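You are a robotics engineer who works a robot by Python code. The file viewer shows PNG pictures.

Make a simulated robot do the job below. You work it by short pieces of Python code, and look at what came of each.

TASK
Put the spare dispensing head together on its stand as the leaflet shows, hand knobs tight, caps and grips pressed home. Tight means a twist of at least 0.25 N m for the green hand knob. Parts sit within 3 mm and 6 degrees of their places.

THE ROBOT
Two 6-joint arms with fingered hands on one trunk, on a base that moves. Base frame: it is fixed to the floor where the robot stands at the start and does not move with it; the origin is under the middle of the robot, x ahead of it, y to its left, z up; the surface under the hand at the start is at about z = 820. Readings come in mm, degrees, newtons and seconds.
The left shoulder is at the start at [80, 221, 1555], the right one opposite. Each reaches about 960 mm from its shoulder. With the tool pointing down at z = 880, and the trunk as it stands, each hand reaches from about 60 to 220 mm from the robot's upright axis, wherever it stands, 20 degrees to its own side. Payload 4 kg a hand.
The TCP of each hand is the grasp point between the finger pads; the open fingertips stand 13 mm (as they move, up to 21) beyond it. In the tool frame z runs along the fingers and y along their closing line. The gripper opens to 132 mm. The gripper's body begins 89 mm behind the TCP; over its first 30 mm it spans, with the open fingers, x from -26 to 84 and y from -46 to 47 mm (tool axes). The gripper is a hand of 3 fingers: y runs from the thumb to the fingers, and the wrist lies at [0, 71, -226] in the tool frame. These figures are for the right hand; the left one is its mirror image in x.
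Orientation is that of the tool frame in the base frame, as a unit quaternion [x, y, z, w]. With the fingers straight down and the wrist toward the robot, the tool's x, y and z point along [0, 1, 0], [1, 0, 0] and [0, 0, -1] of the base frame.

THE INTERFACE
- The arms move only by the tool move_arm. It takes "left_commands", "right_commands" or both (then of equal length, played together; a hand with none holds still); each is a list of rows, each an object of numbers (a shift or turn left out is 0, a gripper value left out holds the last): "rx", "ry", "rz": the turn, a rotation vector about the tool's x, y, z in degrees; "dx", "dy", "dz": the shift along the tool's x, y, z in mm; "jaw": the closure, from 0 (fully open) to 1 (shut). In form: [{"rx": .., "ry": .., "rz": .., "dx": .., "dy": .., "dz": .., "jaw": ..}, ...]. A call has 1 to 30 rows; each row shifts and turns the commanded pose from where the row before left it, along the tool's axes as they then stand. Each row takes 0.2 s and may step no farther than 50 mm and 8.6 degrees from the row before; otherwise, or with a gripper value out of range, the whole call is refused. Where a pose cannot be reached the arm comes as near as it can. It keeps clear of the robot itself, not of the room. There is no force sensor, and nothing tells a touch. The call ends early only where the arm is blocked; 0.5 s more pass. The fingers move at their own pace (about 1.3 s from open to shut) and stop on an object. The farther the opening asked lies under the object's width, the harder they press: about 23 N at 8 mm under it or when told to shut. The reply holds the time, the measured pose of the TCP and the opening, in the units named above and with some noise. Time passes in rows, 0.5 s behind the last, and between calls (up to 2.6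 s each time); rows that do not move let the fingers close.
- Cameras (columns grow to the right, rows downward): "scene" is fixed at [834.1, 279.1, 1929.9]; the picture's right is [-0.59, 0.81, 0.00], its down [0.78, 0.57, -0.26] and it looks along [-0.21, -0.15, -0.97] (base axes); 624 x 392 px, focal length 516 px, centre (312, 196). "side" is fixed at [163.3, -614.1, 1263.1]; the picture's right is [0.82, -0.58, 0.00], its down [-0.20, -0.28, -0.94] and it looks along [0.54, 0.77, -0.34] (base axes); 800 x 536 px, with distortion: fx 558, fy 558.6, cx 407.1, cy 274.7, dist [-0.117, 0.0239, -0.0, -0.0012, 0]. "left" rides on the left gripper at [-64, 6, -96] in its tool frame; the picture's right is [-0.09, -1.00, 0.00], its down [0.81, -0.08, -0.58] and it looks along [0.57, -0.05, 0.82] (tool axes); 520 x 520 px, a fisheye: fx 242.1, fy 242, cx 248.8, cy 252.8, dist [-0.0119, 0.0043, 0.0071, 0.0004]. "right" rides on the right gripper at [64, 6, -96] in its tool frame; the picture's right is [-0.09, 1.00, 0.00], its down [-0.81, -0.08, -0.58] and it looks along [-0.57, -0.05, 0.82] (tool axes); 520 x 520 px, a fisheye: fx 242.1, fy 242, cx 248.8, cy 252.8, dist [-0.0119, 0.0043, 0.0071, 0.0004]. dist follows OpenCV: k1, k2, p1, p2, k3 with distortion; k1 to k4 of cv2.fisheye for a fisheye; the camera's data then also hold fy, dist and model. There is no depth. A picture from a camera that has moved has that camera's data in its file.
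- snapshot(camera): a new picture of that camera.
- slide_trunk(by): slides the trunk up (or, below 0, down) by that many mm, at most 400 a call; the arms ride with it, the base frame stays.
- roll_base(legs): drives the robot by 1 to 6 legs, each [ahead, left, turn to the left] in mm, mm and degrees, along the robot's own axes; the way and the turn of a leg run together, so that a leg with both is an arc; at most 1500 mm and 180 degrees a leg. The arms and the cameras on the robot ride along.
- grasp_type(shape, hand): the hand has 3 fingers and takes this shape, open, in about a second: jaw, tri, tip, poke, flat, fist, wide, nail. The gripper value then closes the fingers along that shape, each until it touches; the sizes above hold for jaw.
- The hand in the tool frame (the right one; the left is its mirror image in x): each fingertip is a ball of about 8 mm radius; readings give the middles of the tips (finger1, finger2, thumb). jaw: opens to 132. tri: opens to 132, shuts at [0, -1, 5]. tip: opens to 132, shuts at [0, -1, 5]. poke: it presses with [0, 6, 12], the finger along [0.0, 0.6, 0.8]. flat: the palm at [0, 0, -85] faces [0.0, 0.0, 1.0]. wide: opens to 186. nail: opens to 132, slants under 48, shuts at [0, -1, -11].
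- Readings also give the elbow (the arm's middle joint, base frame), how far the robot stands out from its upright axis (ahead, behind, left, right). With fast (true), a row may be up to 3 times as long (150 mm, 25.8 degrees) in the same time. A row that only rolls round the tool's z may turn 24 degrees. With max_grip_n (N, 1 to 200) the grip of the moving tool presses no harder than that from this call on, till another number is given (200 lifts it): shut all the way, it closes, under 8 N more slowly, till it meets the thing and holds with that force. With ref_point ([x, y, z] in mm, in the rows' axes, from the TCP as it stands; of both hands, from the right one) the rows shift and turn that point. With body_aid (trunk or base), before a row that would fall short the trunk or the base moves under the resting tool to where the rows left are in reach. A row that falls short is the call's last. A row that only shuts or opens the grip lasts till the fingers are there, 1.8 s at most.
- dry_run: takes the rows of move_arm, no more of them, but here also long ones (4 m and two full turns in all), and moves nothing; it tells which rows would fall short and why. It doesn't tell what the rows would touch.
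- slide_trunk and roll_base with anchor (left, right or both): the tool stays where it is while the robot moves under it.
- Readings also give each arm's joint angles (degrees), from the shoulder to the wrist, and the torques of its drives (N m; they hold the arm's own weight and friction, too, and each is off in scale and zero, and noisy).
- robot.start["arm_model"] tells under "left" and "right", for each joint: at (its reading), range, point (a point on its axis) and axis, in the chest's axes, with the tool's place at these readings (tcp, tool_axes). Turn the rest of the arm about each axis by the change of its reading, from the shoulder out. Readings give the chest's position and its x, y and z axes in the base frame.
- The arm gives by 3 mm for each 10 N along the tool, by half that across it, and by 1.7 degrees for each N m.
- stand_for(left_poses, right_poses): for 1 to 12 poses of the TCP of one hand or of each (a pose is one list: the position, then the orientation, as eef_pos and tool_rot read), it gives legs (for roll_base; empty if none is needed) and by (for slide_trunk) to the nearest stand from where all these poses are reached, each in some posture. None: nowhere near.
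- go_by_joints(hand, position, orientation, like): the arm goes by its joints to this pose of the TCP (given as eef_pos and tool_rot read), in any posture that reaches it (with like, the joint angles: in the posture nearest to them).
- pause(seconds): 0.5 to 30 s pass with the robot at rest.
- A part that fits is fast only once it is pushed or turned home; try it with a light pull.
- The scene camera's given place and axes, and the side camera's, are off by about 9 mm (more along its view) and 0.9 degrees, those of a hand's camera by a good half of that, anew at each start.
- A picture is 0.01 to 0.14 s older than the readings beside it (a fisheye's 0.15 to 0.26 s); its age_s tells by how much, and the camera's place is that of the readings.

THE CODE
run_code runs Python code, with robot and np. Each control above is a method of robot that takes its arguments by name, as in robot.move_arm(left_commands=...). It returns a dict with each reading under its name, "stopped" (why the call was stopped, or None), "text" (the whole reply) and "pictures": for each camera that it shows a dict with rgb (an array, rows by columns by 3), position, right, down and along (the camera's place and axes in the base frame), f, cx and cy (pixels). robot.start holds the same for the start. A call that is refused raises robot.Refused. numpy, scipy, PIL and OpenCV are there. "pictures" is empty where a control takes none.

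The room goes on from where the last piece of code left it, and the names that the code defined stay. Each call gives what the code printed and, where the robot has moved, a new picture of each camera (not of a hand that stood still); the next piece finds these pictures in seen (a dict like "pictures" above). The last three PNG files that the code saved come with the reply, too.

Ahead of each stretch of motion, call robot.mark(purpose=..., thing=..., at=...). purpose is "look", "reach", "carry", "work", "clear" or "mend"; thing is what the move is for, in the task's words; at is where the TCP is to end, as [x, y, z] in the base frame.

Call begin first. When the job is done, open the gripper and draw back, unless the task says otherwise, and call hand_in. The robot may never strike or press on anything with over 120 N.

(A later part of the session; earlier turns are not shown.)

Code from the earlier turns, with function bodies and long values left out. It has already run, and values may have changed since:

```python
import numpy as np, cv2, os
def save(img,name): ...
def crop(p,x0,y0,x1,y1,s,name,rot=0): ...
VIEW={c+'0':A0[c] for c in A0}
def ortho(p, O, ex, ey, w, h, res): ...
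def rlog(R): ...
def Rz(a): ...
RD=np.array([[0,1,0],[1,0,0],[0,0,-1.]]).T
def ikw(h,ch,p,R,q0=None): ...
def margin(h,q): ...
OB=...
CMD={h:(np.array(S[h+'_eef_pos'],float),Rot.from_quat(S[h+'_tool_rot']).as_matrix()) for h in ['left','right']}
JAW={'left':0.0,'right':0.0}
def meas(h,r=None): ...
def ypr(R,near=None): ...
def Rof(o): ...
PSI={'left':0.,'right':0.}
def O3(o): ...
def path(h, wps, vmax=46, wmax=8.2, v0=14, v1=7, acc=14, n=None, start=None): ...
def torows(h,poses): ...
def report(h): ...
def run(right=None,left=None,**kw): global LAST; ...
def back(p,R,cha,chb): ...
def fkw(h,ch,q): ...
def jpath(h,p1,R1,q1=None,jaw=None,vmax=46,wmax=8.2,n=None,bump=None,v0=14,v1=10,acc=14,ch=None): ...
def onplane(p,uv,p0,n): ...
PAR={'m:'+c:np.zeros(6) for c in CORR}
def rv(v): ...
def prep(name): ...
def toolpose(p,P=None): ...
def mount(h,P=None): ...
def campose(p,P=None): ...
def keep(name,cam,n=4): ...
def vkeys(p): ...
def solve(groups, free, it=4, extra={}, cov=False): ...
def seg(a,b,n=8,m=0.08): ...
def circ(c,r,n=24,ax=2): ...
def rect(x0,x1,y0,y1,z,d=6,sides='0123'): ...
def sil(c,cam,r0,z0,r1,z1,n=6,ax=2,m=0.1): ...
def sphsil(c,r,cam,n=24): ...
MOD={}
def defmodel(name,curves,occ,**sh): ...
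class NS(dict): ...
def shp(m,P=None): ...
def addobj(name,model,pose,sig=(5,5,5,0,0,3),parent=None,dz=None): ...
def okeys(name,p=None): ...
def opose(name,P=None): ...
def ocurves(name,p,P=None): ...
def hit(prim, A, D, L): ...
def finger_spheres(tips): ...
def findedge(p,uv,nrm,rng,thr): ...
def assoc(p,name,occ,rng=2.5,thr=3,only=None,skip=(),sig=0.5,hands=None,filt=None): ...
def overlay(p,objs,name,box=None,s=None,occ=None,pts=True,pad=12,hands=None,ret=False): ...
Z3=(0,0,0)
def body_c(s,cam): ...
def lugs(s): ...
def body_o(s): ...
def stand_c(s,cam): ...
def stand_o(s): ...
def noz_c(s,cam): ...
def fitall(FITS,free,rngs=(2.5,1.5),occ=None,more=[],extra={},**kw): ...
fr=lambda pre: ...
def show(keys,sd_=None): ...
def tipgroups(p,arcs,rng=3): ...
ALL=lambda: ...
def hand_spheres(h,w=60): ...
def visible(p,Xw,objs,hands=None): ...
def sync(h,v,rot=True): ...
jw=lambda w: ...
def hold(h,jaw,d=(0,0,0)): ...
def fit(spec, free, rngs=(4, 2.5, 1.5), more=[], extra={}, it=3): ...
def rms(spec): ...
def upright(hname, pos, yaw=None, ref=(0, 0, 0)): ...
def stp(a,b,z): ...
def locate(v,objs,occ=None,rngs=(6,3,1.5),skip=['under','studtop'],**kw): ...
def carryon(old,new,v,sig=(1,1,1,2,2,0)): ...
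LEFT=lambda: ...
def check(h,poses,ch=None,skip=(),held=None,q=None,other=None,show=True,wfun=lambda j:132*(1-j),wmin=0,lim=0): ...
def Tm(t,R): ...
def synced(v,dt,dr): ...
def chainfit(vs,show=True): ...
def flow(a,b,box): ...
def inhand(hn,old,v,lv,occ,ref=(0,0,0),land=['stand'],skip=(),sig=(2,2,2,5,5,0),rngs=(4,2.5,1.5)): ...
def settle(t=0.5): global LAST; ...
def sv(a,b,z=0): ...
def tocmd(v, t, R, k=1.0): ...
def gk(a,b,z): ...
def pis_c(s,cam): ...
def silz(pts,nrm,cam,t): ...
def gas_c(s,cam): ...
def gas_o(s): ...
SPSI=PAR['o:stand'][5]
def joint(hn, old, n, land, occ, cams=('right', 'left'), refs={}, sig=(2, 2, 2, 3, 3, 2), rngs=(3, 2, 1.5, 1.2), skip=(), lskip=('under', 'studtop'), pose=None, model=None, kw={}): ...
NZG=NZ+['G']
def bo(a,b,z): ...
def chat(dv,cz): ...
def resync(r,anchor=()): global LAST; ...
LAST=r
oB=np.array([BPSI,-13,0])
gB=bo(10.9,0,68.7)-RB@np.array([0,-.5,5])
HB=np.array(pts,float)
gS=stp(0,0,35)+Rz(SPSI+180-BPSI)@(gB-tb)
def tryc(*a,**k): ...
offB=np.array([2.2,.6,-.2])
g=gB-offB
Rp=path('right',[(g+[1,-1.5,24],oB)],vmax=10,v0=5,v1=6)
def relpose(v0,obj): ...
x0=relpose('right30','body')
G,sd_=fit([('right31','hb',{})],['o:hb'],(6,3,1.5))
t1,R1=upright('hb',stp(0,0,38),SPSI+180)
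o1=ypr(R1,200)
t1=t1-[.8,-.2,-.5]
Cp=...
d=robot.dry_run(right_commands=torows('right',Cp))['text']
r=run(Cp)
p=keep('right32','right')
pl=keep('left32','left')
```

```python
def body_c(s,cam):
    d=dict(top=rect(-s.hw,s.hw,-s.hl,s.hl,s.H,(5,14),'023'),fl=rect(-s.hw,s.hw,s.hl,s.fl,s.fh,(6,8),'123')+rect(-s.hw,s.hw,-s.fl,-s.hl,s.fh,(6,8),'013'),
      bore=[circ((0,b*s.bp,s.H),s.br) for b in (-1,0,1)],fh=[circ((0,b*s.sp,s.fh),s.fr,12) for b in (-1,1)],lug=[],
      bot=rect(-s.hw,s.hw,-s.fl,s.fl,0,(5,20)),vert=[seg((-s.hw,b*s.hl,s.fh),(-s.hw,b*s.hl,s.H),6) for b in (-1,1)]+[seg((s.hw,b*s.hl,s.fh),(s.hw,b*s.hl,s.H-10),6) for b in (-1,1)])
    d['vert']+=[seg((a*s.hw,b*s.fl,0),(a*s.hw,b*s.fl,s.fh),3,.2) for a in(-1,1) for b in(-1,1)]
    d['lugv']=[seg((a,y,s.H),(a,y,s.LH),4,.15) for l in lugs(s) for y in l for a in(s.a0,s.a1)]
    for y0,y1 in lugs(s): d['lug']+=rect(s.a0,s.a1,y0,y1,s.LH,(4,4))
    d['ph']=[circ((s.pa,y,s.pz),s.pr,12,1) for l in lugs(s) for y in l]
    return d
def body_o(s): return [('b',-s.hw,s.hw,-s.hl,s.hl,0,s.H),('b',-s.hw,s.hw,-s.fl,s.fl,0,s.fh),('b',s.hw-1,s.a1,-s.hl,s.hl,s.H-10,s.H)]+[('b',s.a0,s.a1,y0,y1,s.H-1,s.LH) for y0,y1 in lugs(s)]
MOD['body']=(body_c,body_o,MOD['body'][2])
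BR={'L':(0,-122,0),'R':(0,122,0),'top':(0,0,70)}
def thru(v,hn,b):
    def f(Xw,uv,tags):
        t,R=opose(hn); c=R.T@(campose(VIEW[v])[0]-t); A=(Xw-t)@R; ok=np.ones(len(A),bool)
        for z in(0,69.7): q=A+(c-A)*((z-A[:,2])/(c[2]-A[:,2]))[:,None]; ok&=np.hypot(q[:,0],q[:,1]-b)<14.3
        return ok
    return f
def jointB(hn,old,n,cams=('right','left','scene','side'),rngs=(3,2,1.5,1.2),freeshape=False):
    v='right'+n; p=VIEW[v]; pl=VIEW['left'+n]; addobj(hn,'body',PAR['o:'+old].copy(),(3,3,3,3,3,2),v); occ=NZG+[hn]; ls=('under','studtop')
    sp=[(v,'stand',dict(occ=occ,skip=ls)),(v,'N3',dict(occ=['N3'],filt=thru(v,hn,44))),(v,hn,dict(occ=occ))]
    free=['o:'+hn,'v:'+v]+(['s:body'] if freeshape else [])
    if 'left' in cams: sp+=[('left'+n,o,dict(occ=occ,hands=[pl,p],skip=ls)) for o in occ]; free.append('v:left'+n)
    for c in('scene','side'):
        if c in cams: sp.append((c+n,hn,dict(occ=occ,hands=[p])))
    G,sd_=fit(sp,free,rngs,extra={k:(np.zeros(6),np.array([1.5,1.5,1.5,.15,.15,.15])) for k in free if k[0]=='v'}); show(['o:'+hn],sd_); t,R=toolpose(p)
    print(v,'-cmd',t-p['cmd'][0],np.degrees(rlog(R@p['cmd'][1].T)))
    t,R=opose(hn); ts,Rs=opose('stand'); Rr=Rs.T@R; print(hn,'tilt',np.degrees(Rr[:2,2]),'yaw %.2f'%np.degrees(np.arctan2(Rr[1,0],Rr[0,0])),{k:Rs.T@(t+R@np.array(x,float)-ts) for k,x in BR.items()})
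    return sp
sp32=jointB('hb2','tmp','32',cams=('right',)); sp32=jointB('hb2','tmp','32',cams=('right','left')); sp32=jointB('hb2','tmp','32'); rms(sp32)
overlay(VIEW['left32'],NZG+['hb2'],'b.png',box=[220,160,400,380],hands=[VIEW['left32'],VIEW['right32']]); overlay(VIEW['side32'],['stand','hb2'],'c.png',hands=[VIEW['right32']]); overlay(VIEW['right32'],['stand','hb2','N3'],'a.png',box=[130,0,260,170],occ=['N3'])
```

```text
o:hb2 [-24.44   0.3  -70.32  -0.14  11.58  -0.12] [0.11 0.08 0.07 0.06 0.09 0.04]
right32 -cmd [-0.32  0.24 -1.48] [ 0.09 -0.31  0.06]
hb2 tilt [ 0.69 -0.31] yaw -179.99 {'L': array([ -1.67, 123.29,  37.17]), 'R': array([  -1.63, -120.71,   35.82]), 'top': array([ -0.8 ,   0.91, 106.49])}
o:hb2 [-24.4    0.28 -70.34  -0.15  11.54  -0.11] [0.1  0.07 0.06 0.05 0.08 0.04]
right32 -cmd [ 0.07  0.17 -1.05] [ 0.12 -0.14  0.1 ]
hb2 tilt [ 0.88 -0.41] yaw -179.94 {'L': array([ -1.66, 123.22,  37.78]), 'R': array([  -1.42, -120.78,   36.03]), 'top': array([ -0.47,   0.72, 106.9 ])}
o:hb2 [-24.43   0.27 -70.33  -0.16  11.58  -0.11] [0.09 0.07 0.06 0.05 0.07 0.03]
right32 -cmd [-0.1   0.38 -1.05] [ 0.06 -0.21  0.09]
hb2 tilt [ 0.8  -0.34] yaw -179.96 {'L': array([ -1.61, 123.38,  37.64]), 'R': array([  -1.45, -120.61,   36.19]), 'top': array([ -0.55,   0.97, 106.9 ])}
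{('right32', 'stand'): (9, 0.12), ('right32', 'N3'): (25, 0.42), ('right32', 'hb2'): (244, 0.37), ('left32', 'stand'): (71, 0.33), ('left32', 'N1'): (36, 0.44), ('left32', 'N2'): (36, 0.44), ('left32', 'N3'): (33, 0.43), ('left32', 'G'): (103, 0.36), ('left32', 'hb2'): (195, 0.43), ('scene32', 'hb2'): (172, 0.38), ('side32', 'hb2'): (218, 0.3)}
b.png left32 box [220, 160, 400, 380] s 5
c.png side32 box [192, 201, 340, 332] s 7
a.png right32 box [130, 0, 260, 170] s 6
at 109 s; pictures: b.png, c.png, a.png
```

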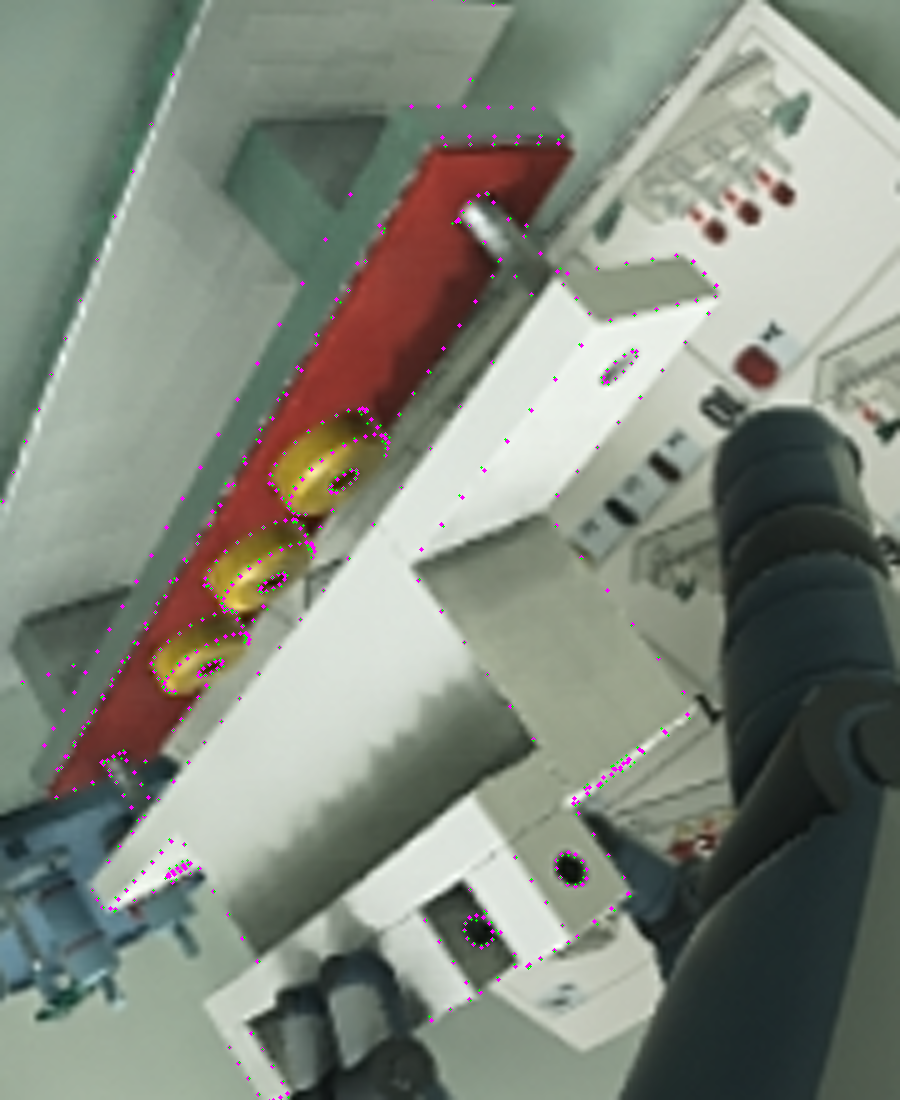

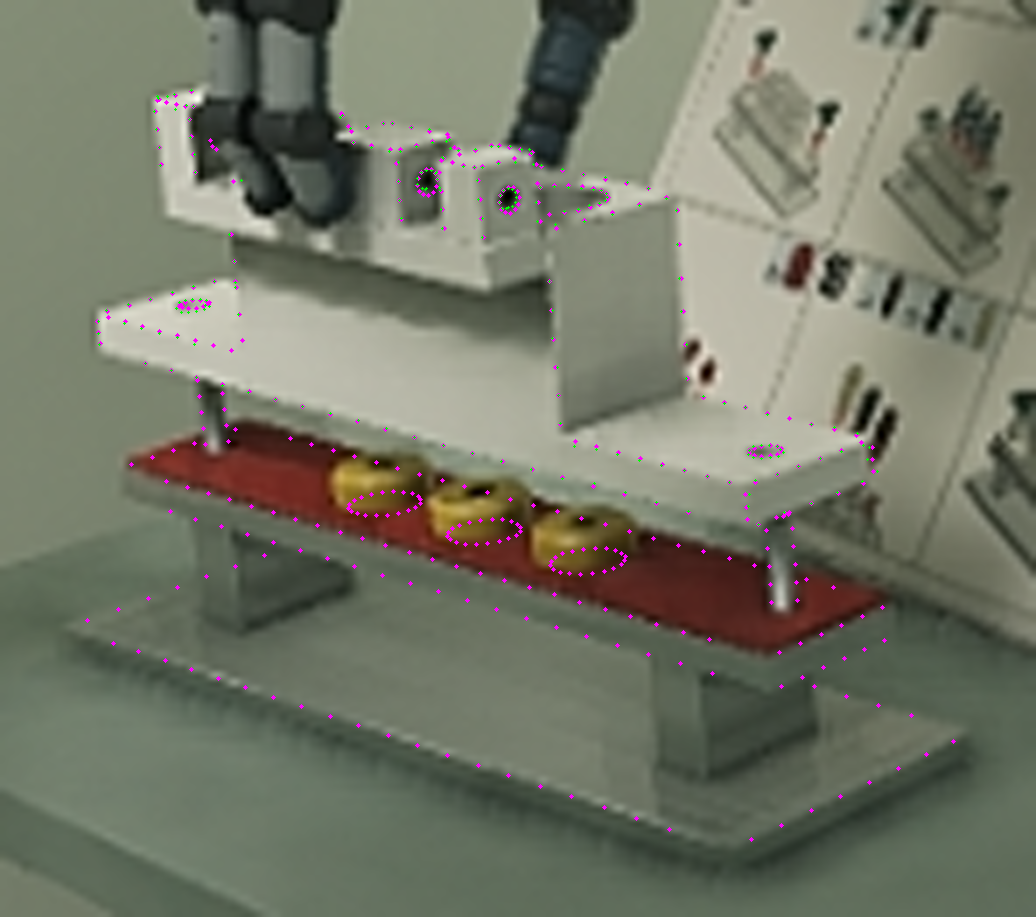

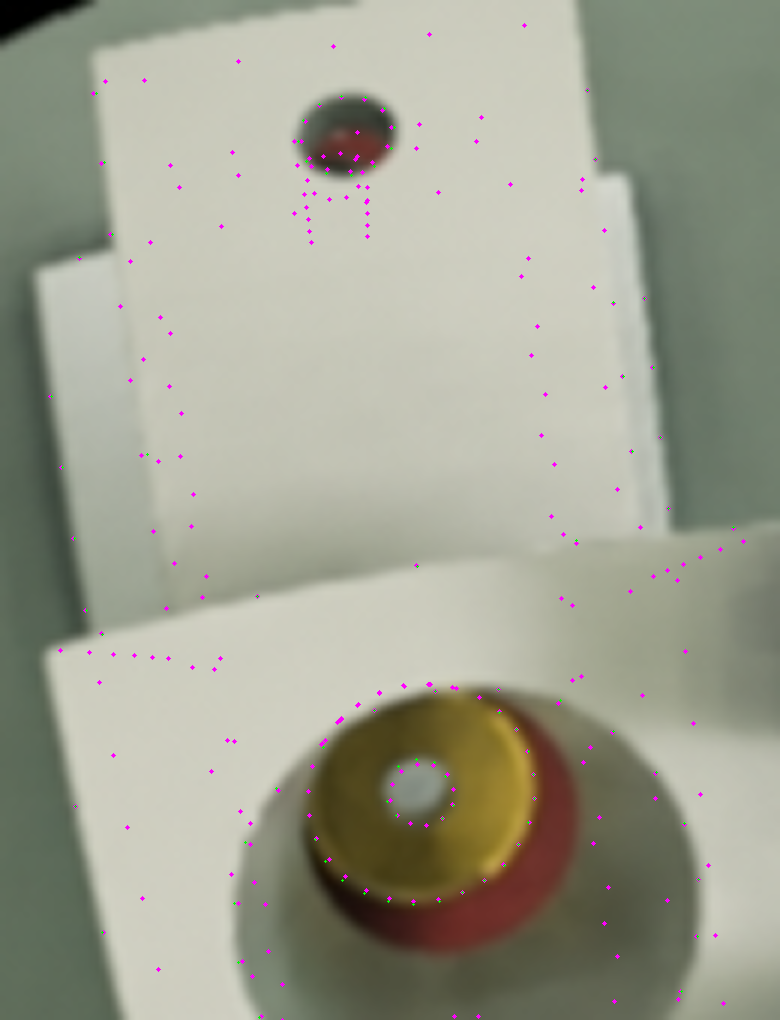

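```python
t1,o1=tocmd('right32',*upright('hb2',stp(0.1,0,32.5),SPSI+180)); print(t1-CMD['right'][0],o1)
Rp=path('right',[(t1,o1)],vmax=3,wmax=.6,v0=3,v1=2); r=run(Rp); settle()
p=keep('right33','right'); pl=keep('left33','left'); keep('scene33','scene'); keep('side33','side')
sp33=jointB('hb3','hb2','33',cams=('right',)); sp33=jointB('hb3','hb2','33')
```

```text
[ 0.88 -0.68 -4.54] [199.85 -11.79   0.12]
right pos [535.4 422.5 981.2] ypr [199.81 -11.81   0.16] | off [-0.26  1.52 -0.97] rot [-0.04  0.   -0.03] | w 65.0 q [ -54.   23.   68.  -22.  -73. -128.] t 109.6 chest 1577.3
o:hb3 [-24.39   0.34 -70.34  -0.1   11.54  -0.11] [0.11 0.08 0.07 0.06 0.09 0.04]
right33 -cmd [-0.16  0.55 -1.51] [-0.04 -0.09  0.12]
hb3 tilt [0.19 0.11] yaw -179.96 {'L': array([ -0.22, 122.05,  31.77]), 'R': array([  -0.06, -121.95,   32.25]), 'top': array([  0.09,   0.19, 102.01])}
o:hb3 [-24.37   0.29 -70.36  -0.14  11.52  -0.12] [0.09 0.06 0.06 0.05 0.07 0.03]
right33 -cmd [ 0.27  0.65 -0.92] [-0.01  0.07  0.09]
hb3 tilt [ 0.35 -0.01] yaw 180.00 {'L': array([  0.09, 122.15,  32.58]), 'R': array([   0.09, -121.85,   32.54]), 'top': array([  0.52,   0.13, 102.56])}
at 110 s; pictures: scene, right, side
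```

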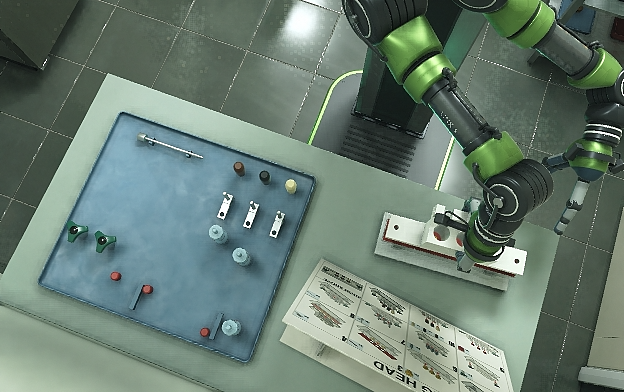

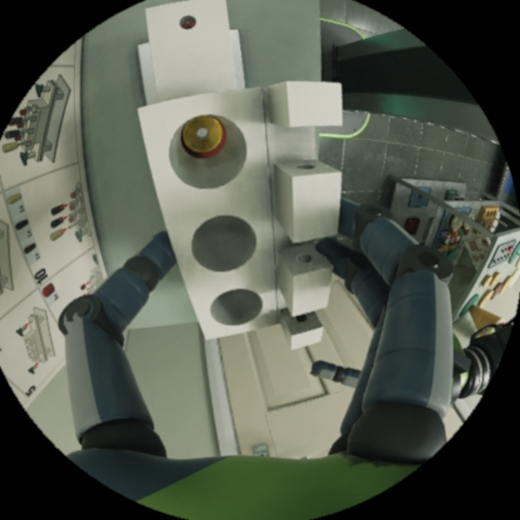

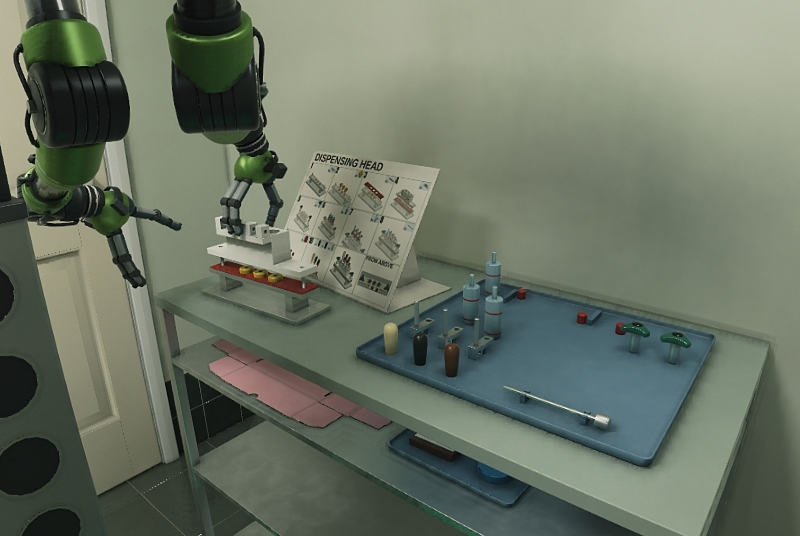

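```python
def down(zs,d=(0,0,0),h='right',jaw=None):
    c0=CMD[h][0]+np.array(d,float); return [(c0+[0,0,z],CMD[h][1],JAW[h] if jaw is None else jaw,PSI[h]) for z in zs]
r=run(down([-1.5,-3.5,-6,-9])); dz=meas('right')[0][2]-CMD['right'][0][2]; print(r['right_joint torques']); assert dz<2
r=run(down([-4,-8,-11,-14,-17,-20,-22.5])); settle(); print(LAST['right_joint torques'])
p=keep('right34','right'); pl=keep('left34','left'); keep('scene34','scene'); keep('side34','side')
sp34=jointB('hb4','hb3','34')
overlay(VIEW['left34'],NZG+['hb4'],'b.png',box=[220,160,400,380],hands=[VIEW['left34'],VIEW['right34']],pts=False)
```

```text
right pos [536.2 421.2 972.1] ypr [199.97 -11.74   0.24] | off [ 0.54  0.22 -1.07] rot [-0.09 -0.09  0.13] | w 65.0 q [ -54.   23.   66.  -22.  -72. -127.] t 111.2 chest 1577.3
[2.12, 19.26, -0.34, 11.09, -0.49, 0.38, 0.23]
right pos [535.  421.6 951.5] ypr [199.81 -11.65   0.19] | off [-0.66  0.62  0.83] rot [-0.01 -0.16 -0.03] | w 62.4 q [ -54.   24.   62.  -23.  -68. -126.] t 112.9 chest 1577.5
[3.1, 15.01, -0.19, 9.01, -0.59, 0.21, 0.06]
o:hb4 [-24.02   0.34 -70.32  -0.12  11.01  -0.13] [0.1  0.08 0.06 0.05 0.08 0.03]
right34 -cmd [0.53 0.63 1.61] [ 0.09 -0.11  0.11]
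hb4 tilt [ 0.65 -0.02] yaw -180.00 {'L': array([  0.26, 122.04,   3.77]), 'R': array([   0.27, -121.96,    3.7 ]), 'top': array([ 1.06,  0.02, 73.73])}
b.png left34 box [220, 160, 400, 380] s 5
at 113 s; pictures: scene, right, side, b.png
```

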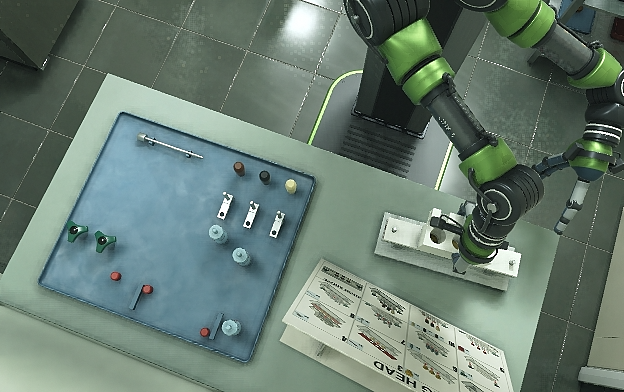

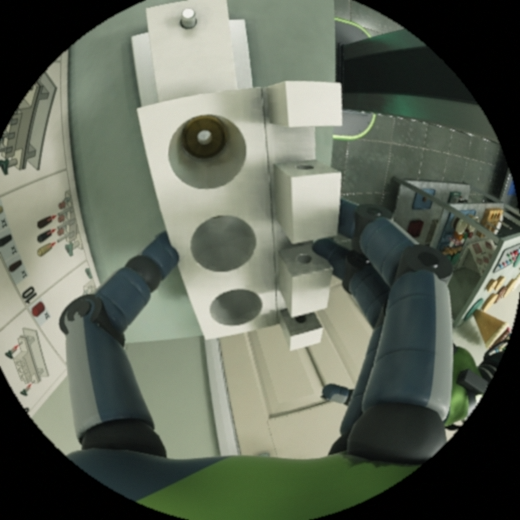

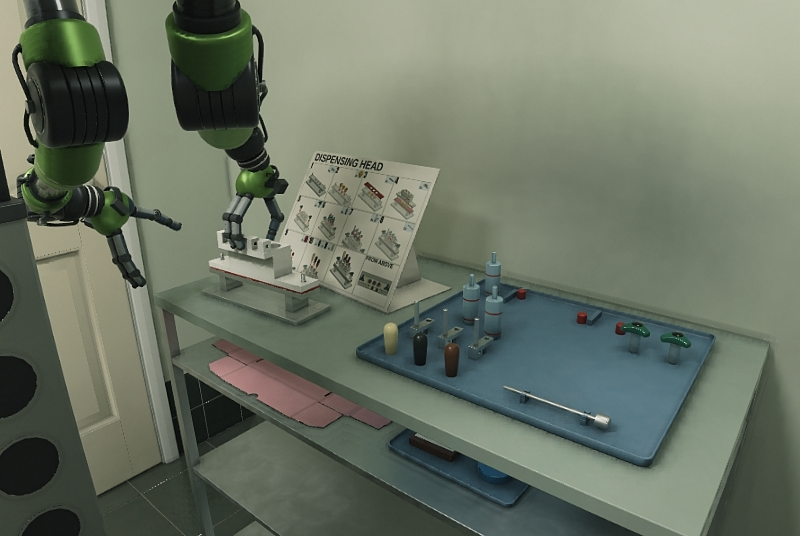

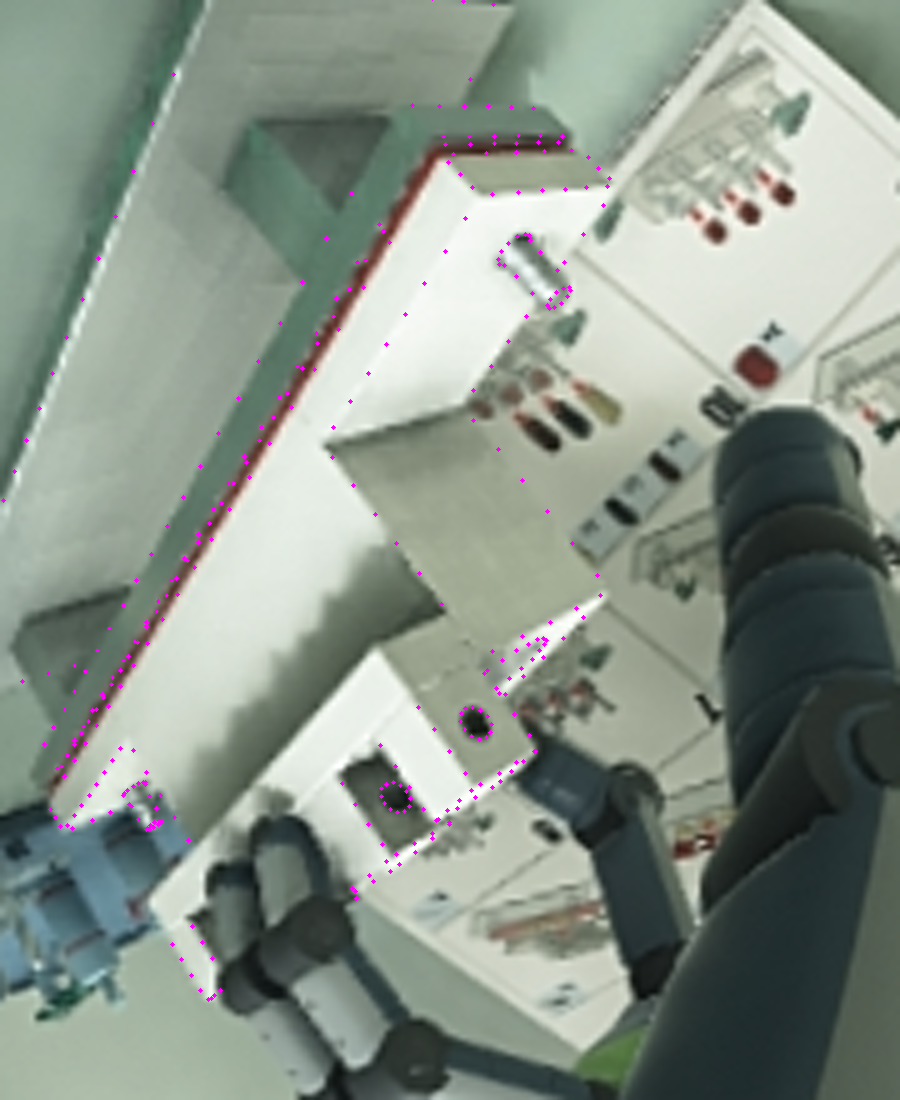

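```python
robot.mark(purpose='clear',thing='white body',at=CMD['right'][0].tolist())
r=run(hold('right',jw(88))); p=keep('right35','right'); pl=keep('left35','left'); keep('scene35','scene'); keep('side35','side')
addobj('tmp','body',PAR['o:hb4'],(3,3,3,4,4,3),'right35'); fit([('right35','tmp',{})],['o:tmp'],(6,3,1.5))
sp35=jointB('hb5','tmp','35')
def grid(p,c,z,R=40,res=.1,psi=0):
    ex=Rz(psi)[:,0]; ey=-Rz(psi)[:,1]; im=ortho(p,np.r_[c[:2],z]-ex*R-ey*R,ex,ey,2*R,2*R,res); n=im.shape[0]
    for k in range(-int(R/10),int(R/10)+1):
        q=int(n/2+k*10/res); cv2.line(im,(q,0),(q,n),(255,255,255) if k else (255,0,0),1); cv2.line(im,(0,q),(n,q),(255,255,255) if k else (255,0,0),1)
    return im
k1=PAR['x:k1']; k2=PAR['x:k2']; print(k1,k2)
save(np.vstack([np.hstack([grid(VIEW['right7'],k1,873,res=.15),grid(VIEW['right8'],k1,873,res=.15),grid(VIEW['scene35'],k1,873,res=.15)]),np.hstack([grid(VIEW['right7'],k2,873,res=.15),grid(VIEW['right3'],k2,873,res=.15),grid(VIEW['scene35'],k2,873,res=.15)])]),'a.png')
crop(VIEW['side35'],610,310,700,375,14,'b.png')
```

```text
right pos [535.4 421.1 949.2] ypr [199.81 -11.74   0.26] | off [-0.26  0.12 -1.47] rot [-0.11 -0.09 -0.02] | w 87.5 q [ -54.   24.   61.  -23.  -68. -125.] t 114.6 chest 1579.1
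o:hb5 [-23.57  -0.19 -68.14  -0.19  11.94  -0.13] [0.09 0.08 0.06 0.06 0.08 0.04]
right35 -cmd [ 0.73  0.29 -0.76] [-0.03  0.02  0.13]
hb5 tilt [-0.13 -0.02] yaw -179.98 {'L': array([  0.09, 122.1 ,   3.61]), 'R': array([   0.18, -121.9 ,    3.52]), 'top': array([-0.02,  0.07, 73.57])}
[ 973.81 -229.26  875.84] [ 954.79 -166.52  875.81]
at 115 s; pictures: scene, right, side, a.png, b.png
```

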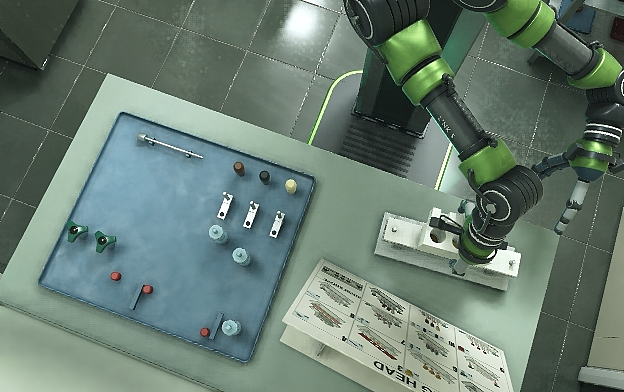

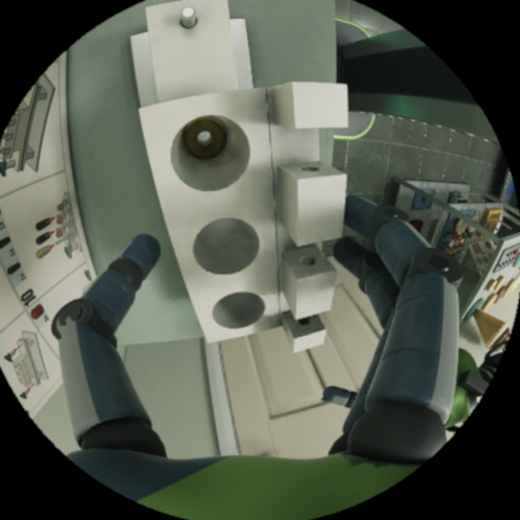

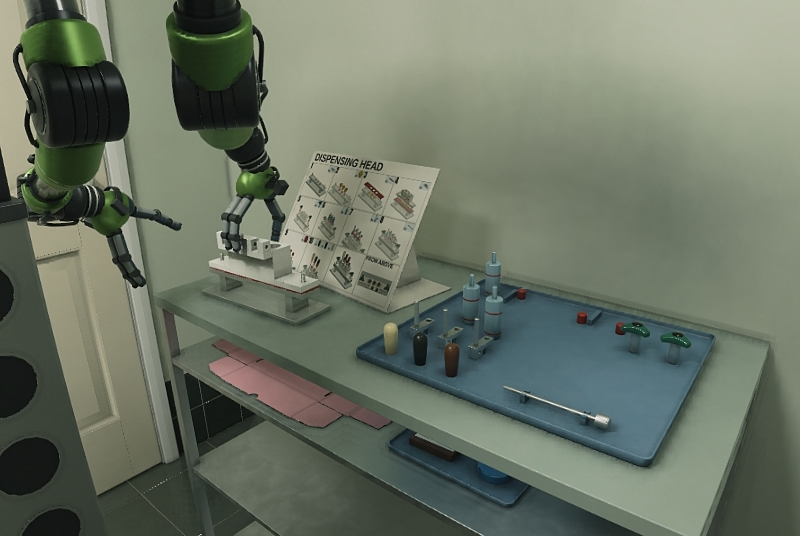

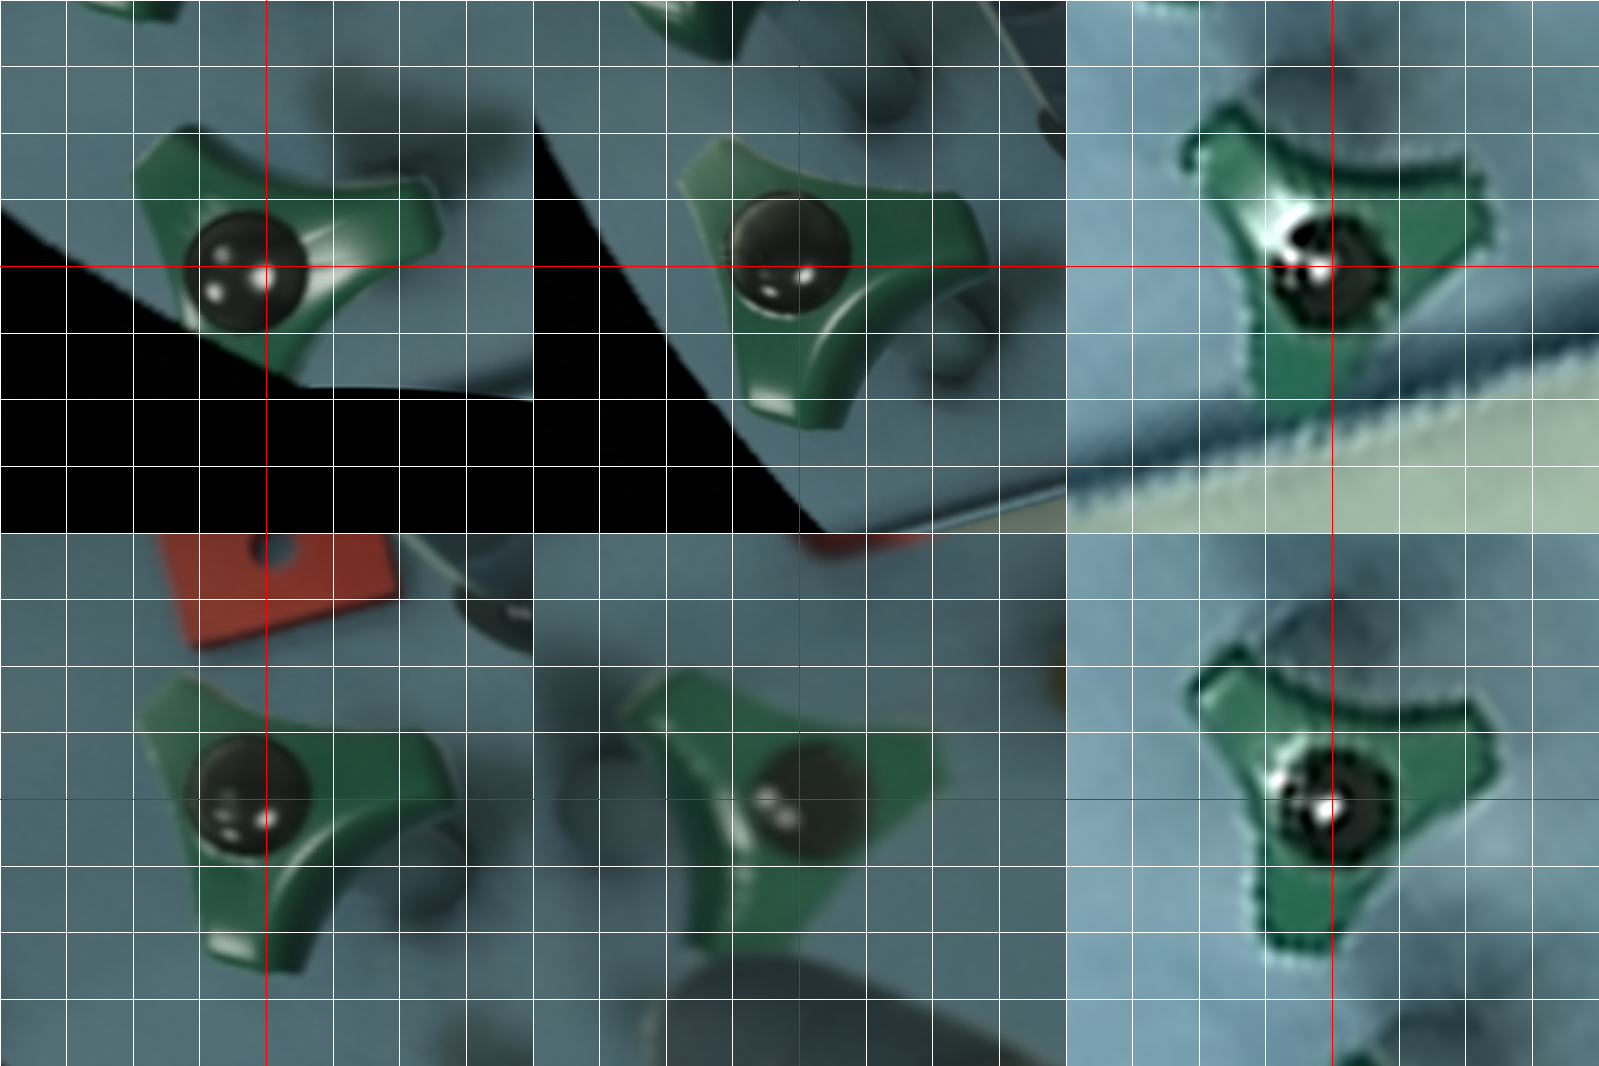

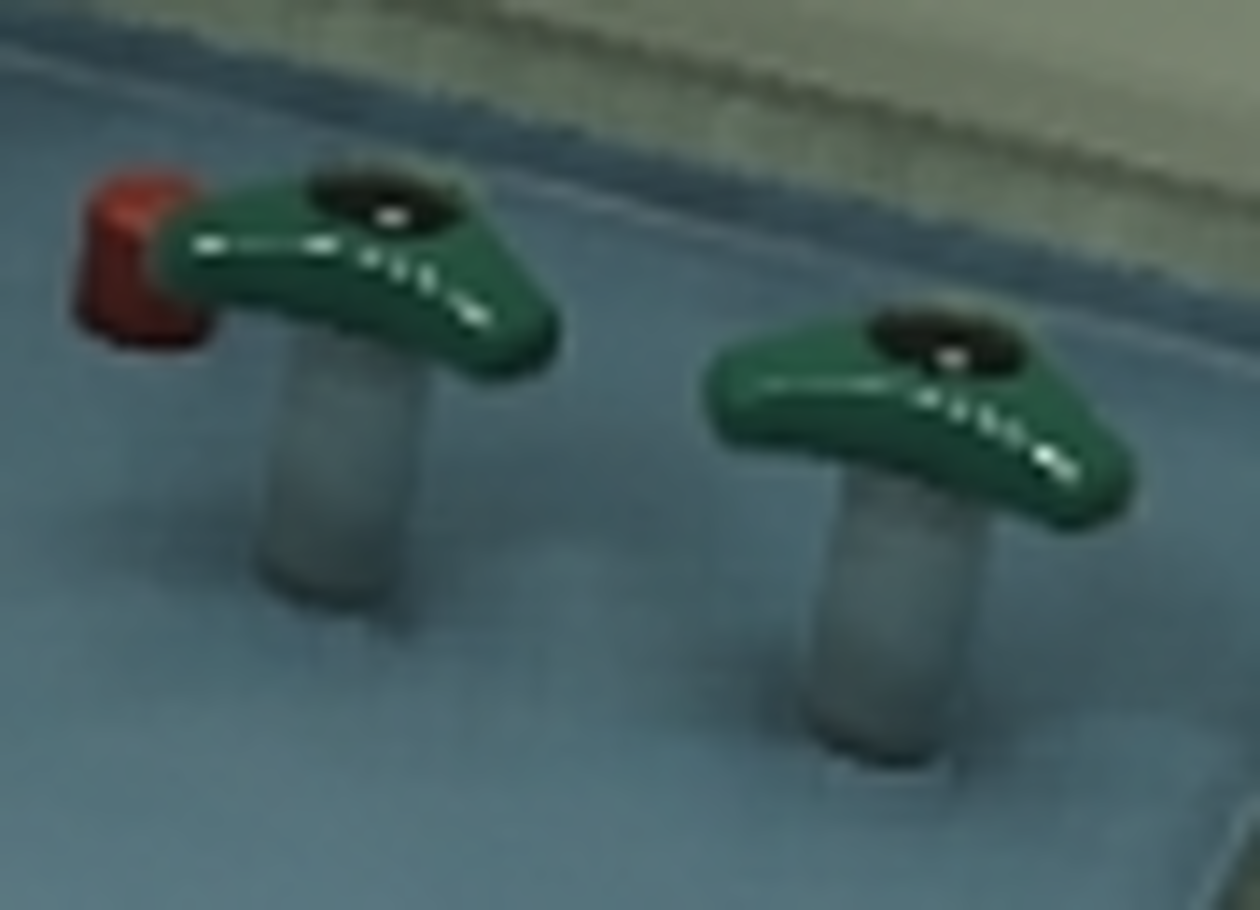

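```python
t,R=opose('hb5'); ts,Rs=opose('stand'); addobj('B','body',np.r_[Rs.T@(t-ts),0,0,180.02],(.5,.5,.7,.2,.2,.2),'stand')
def toolplane(v,tv,x,name,res=.15,box=(-80,80,-100,25)):
    t,R=toolpose(VIEW[tv]); y0,y1,z0,z1=box; im=ortho(VIEW[v],t+R@np.array([x,y0,z0]),R[:,1],R[:,2],y1-y0,z1-z0,res)
    for y in range(int(np.ceil(y0/10))*10,y1,10): cv2.line(im,(int((y-y0)/res),0),(int((y-y0)/res),im.shape[0]),(255,0,0) if y%50==0 else (255,255,255),1)
    for z in range(int(np.ceil(z0/10))*10,z1,10): cv2.line(im,(0,int((z-z0)/res)),(im.shape[1],int((z-z0)/res)),(255,0,0) if z%50==0 else (255,255,255),1)
    if name: save(im,name)
    return im
print(VIEW['right15b']['tips'],VIEW['right35']['tips'])
toolplane('left15b','right15b',-22,'a.png'); toolplane('left15b','right15b',-5,'b.png'); toolplane('right15b','right15b',22,'c.png')
```

```text
[[ 12.   29.    4.6]
 [-11.9  29.9   6.3]
 [  1.1 -30.4   3.7]] [[ 11.7  51.9   4.5]
 [-12.1  52.7   4.4]
 [  0.1 -53.4   3.3]]
at 115 s; pictures: a.png, b.png, c.png
```

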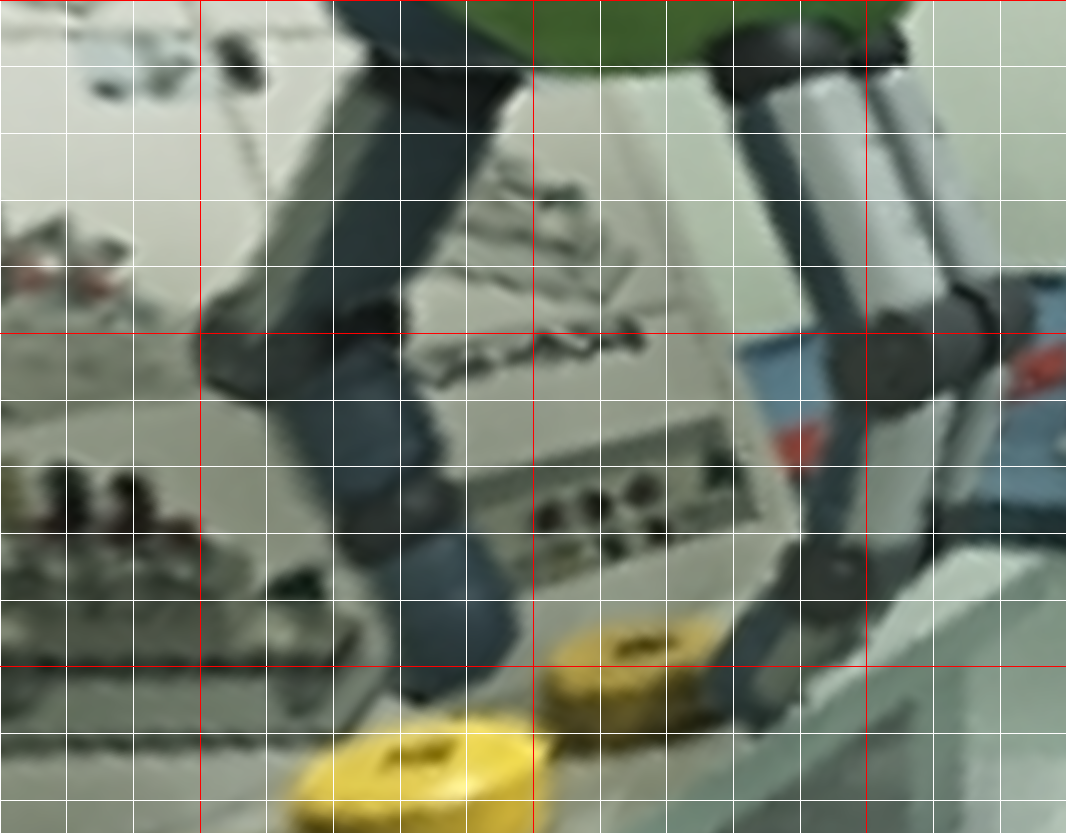

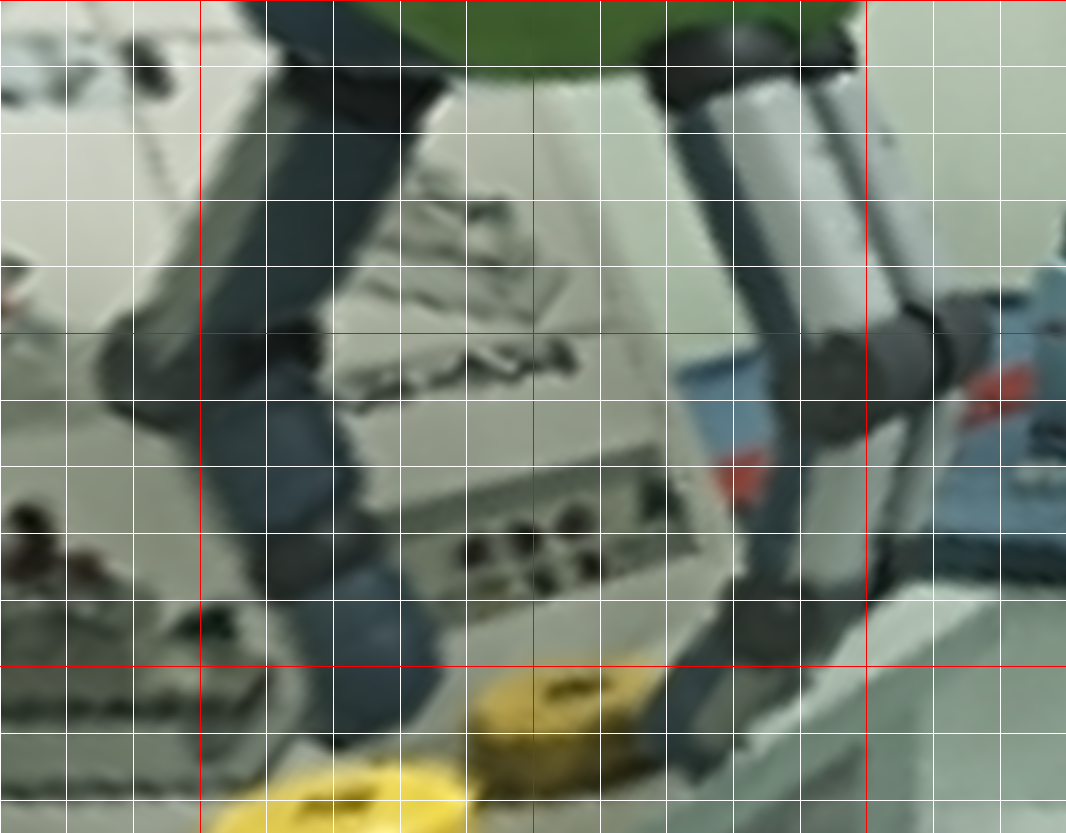

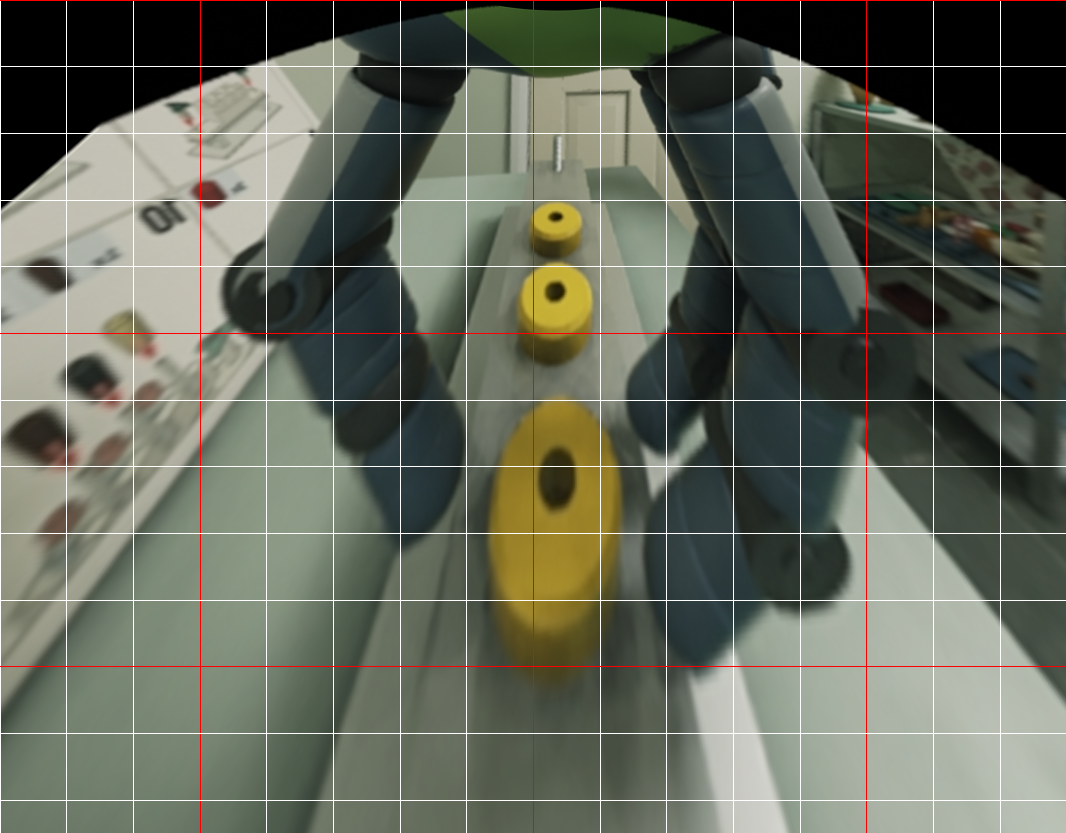

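```python
def finger_spheres(tips):
    L=[]
    for i,tp in enumerate(tips):
        tp=np.array(tp,float); s=1 if i<2 else -1; y=abs(tp[1]); x=np.sign(tp[0])*12 if i<2 else 0; root=np.array([x,s*29,-87.])
        ys=[8,18.5,29.5,41,52,74]
        if i<2: dip=np.array([x,np.interp(y,ys,[23,33,43.5,54.3,63,76]),np.interp(y,ys,[-10,-12,-13.5,-12,-13,-16])]); kn=np.array([x,np.interp(y,ys,[39,46,52,57,61,62]),-45.5])
        else: dip=np.array([0,-np.interp(y,ys,[17,26,35.5,46.5,56,73]),-13.5]); kn=np.array([0,-np.interp(y,ys,[37,44,50,57,61,63]),-46.])
        if tp[2]<-5: dip=dip*[1,1.13,0]+[0,0,-21]; kn=kn*[1,1.16,0]+[0,0,-51]
        for t in np.linspace(0,1,5): L.append(np.r_[tp+(dip-tp)*t,8.2+t*.8])
        for t in np.linspace(.2,1,5): L.append(np.r_[dip+(kn-dip)*t,9+1.2*t])
        for t in np.linspace(.2,1,5): L.append(np.r_[kn+(root-kn)*t,10.5])
    return np.array(L)
def knob_out(s):
    out=[]
    for k in range(3):
        Q=Rz(120*k); ye=s.R*np.sin(np.pi/3)-s.w*.5; xe=s.R*.5+s.w*np.sin(np.pi/3)
        y=np.linspace(-.92,.92,11)*ye; c=(xe-s.r0)/ye**2; P_=np.c_[s.r0+c*y*y,y,0*y]; N=np.c_[1+0*y,-2*c*y,0*y]; N/=np.linalg.norm(N,axis=1,keepdims=True)
        out.append((P_@(Q@Rz(60)).T,N@(Q@Rz(60)).T,'side'))
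        y=np.linspace(-.65,.65,4)*s.w; out.append((np.c_[s.R+0*y,y,0*y]@Q.T,np.c_[1+0*y,0*y,0*y]@Q.T,'tip'))
    return out
def knob_c(s,cam):
    d=dict(side=[],tip=[],cap=circ((0,0,s.zc),s.rc,20),hub=sil(Z3,cam,s.hr,1,s.hr,s.z0-1,8),bot=circ((0,0,.5),s.hr,20))
    for P_,N,k in knob_out(s):
        v=cam-P_-[0,0,s.z0]; v/=np.linalg.norm(v,axis=1,keepdims=True); c=(v*N).sum(1); f=np.clip(.5+c*4,0,1); q=P_.copy()
        q[:,2]=f*s.z0+(1-f)*(s.z1+(s.R-np.linalg.norm(P_,axis=1))*s.k); d[k].append(q)
    return d
def knob_o(s): return [('c',Z3,s.hr,0,s.z0+1,2),('c',Z3,s.r0-.5,s.z0+.7,s.z1,2)]+[('c',Rz(120*k)@[r_,0,0],q,s.z0+.7,s.z1-.5,2) for k in range(3) for r_,q in[(12,8),(18.3,5.3)]]
defmodel('knob',knob_c,knob_o,R=24,w=5.2,r0=12.5,z0=(39,3),z1=(47,3),k=(.15,.15),zc=(51,3),rc=9,hr=8.5)
addobj('k1','knob',[972.8,-229,0,0,0,15],(4,4,0,0,0,3),'tray'); addobj('k2','knob',[954.6,-166.5,0,0,0,15],(4,4,0,0,0,3),'tray'); KS=['k1','k2']
locate('right7',['gasket','nC2'],rngs=(3,2)); locate('right8',['gasket','nC2'],rngs=(3,2))
spK=[(v,o,dict(occ=KS)) for v,os_ in[('right7',KS),('right8',KS),('right3',['k2']),('right2',KS),('right4',['k2']),('side35',KS),('scene35',KS)] for o in os_]
spK2=[(v,o,dict(occ=KS)) for v in['right7','right8'] for o in['gasket','nC2']]
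G,sd_=fit(spK,['o:k1','o:k2','s:knob'],(4,3,2)); G,sd_=fit(spK+spK2,['o:k1','o:k2','s:knob','v:right7','v:right8','o:nC2'],(3,2,1.5)); show(['o:k1','o:k2','s:knob','v:right7','v:right8'],sd_); rms(spK)
overlay(VIEW['right8'],KS,'a.png',box=[350,40,510,280]); overlay(VIEW['side35'],KS,'b.png')
def turnrange(b,cz,tx,dv=0,z=942):
    ch=chat(dv,cz); ok=[]; c=stp(0,b,0); c[2]=z
    for psi in range(-130,260,5):
        R=Rof([psi,tx,0]); q,e=ikw('right',ch,c-R[:,1]*4.7*np.array([1,1,0]),R)
        if e<.5 and margin('right',q).min()>2 and q[2]>10: ok.append(psi)
    ok=np.array(ok); br=np.nonzero(np.diff(ok)>5)[0]
    return [(int(a),int(b_)) for a,b_ in zip(ok[np.r_[0,br+1]],ok[np.r_[br,-1]])] if len(ok) else []
base=LAST['robot x, y, heading']
for b in(122,-122):
    for cz in ([1330,1360,1390,1420] if b>0 else [1450,1530,1560,1585]): print(b,cz,{tx:turnrange(b,cz,tx) for tx in(0,-4,-7)})
```

```text
right7 tool [1053.61 -143.58  889.31] [172.03   0.17  -0.13] -cmd [ 3.04 -0.95  1.59] [ 0.11 -0.19  0.03] adj [ 0.73 -0.96 -0.94  0.09  0.08 -0.3 ] sd [0.15 0.11 0.27]
{('right7', 'gasket'): (24, 0.38), ('right7', 'nC2'): (58, 0.57)}
right8 tool [1062.8  -209.49  852.52] [154.85  -0.4    0.01] -cmd [-0.06 -0.97 -0.  ] [ 0.16  0.37 -0.15] adj [-0.68 -2.28 -0.12  0.13  0.09  0.11] sd [0.09 0.14 0.27]
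{('right8', 'gasket'): (119, 0.39), ('right8', 'nC2'): (45, 1.31)}
o:k1 [ 973.05 -229.32    0.      0.      0.     15.98] [0.12 0.1  0.21]
o:k2 [ 955.   -166.97    0.      0.      0.     16.54] [0.08 0.06 0.23]
s:knob {'R': 24.61, 'w': 5.57, 'r0': 12.13, 'z0': 38.42, 'z1': 44.62, 'k': 0.32, 'zc': 50.01, 'rc': 9.03, 'hr': 8.74}
v:right7 [ 0.29  0.07 -1.39  0.11  0.03 -0.01] [0.18 0.14 0.21 0.07 0.08 0.06]
v:right8 [-0.96 -1.02 -0.26  0.02  0.14  0.15] [0.16 0.15 0.16 0.04 0.06 0.04]
{('right7', 'k1'): (49, 0.54), ('right7', 'k2'): (72, 0.62), ('right8', 'k1'): (69, 0.55), ('right8', 'k2'): (70, 0.69), ('right3', 'k2'): (70, 0.52), ('right2', 'k1'): (60, 0.56), ('right2', 'k2'): (65, 0.49), ('right4', 'k2'): (70, 0.68), ('side35', 'k1'): (87, 0.39), ('side35', 'k2'): (87, 0.39), ('scene35', 'k1'): (74, 0.58), ('scene35', 'k2'): (76, 0.41)}
a.png right8 box [350, 40, 510, 280] s 4
b.png side35 box [609, 309, 702, 376] s 10
122 1330 {0: [(-130, -120), (-95, -5), (150, 240)], -4: [(-130, -120), (-95, -5), (150, 240)], -7: [(-130, -120), (-95, -5), (150, 240)]}
122 1360 {0: [(-130, -120), (-95, 10), (140, 240)], -4: [(-130, -120), (-95, 5), (140, 240)], -7: [(-130, -120), (-95, 5), (140, 240)]}
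122 1390 {0: [(-130, -120), (-95, 20), (125, 240)], -4: [(-130, -120), (-95, 25), (45, 45), (105, 105), (125, 240)], -7: [(-130, -120), (-95, 20), (130, 240)]}
122 1420 {0: [(-130, -115), (-95, 10), (140, 245)], -4: [(-130, -120), (-95, 25), (125, 240)], -7: [(-130, -120), (-95, 50), (100, 240)]}
-122 1450 {0: [(-115, -30), (140, 225), (245, 255)], -4: [(-115, -30), (140, 225), (245, 255)], -7: [(-110, -30), (140, 225), (250, 255)]}
-122 1530 {0: [(-115, -10), (120, 225), (245, 255)], -4: [(-115, -5), (120, 225), (245, 255)], -7: [(-115, -5), (115, 225), (245, 255)]}
-122 1560 {0: [(-115, 0), (110, 225), (245, 255)], -4: [(-115, 5), (105, 225), (245, 255)], -7: [(-115, 10), (105, 225), (245, 255)]}
-122 1585 {0: [(-115, 10), (100, 225), (245, 255)], -4: [(-115, 15), (95, 225), (245, 255)], -7: [(-115, 20), (90, 225), (245, 255)]}
at 115 s; pictures: a.png, b.png
```

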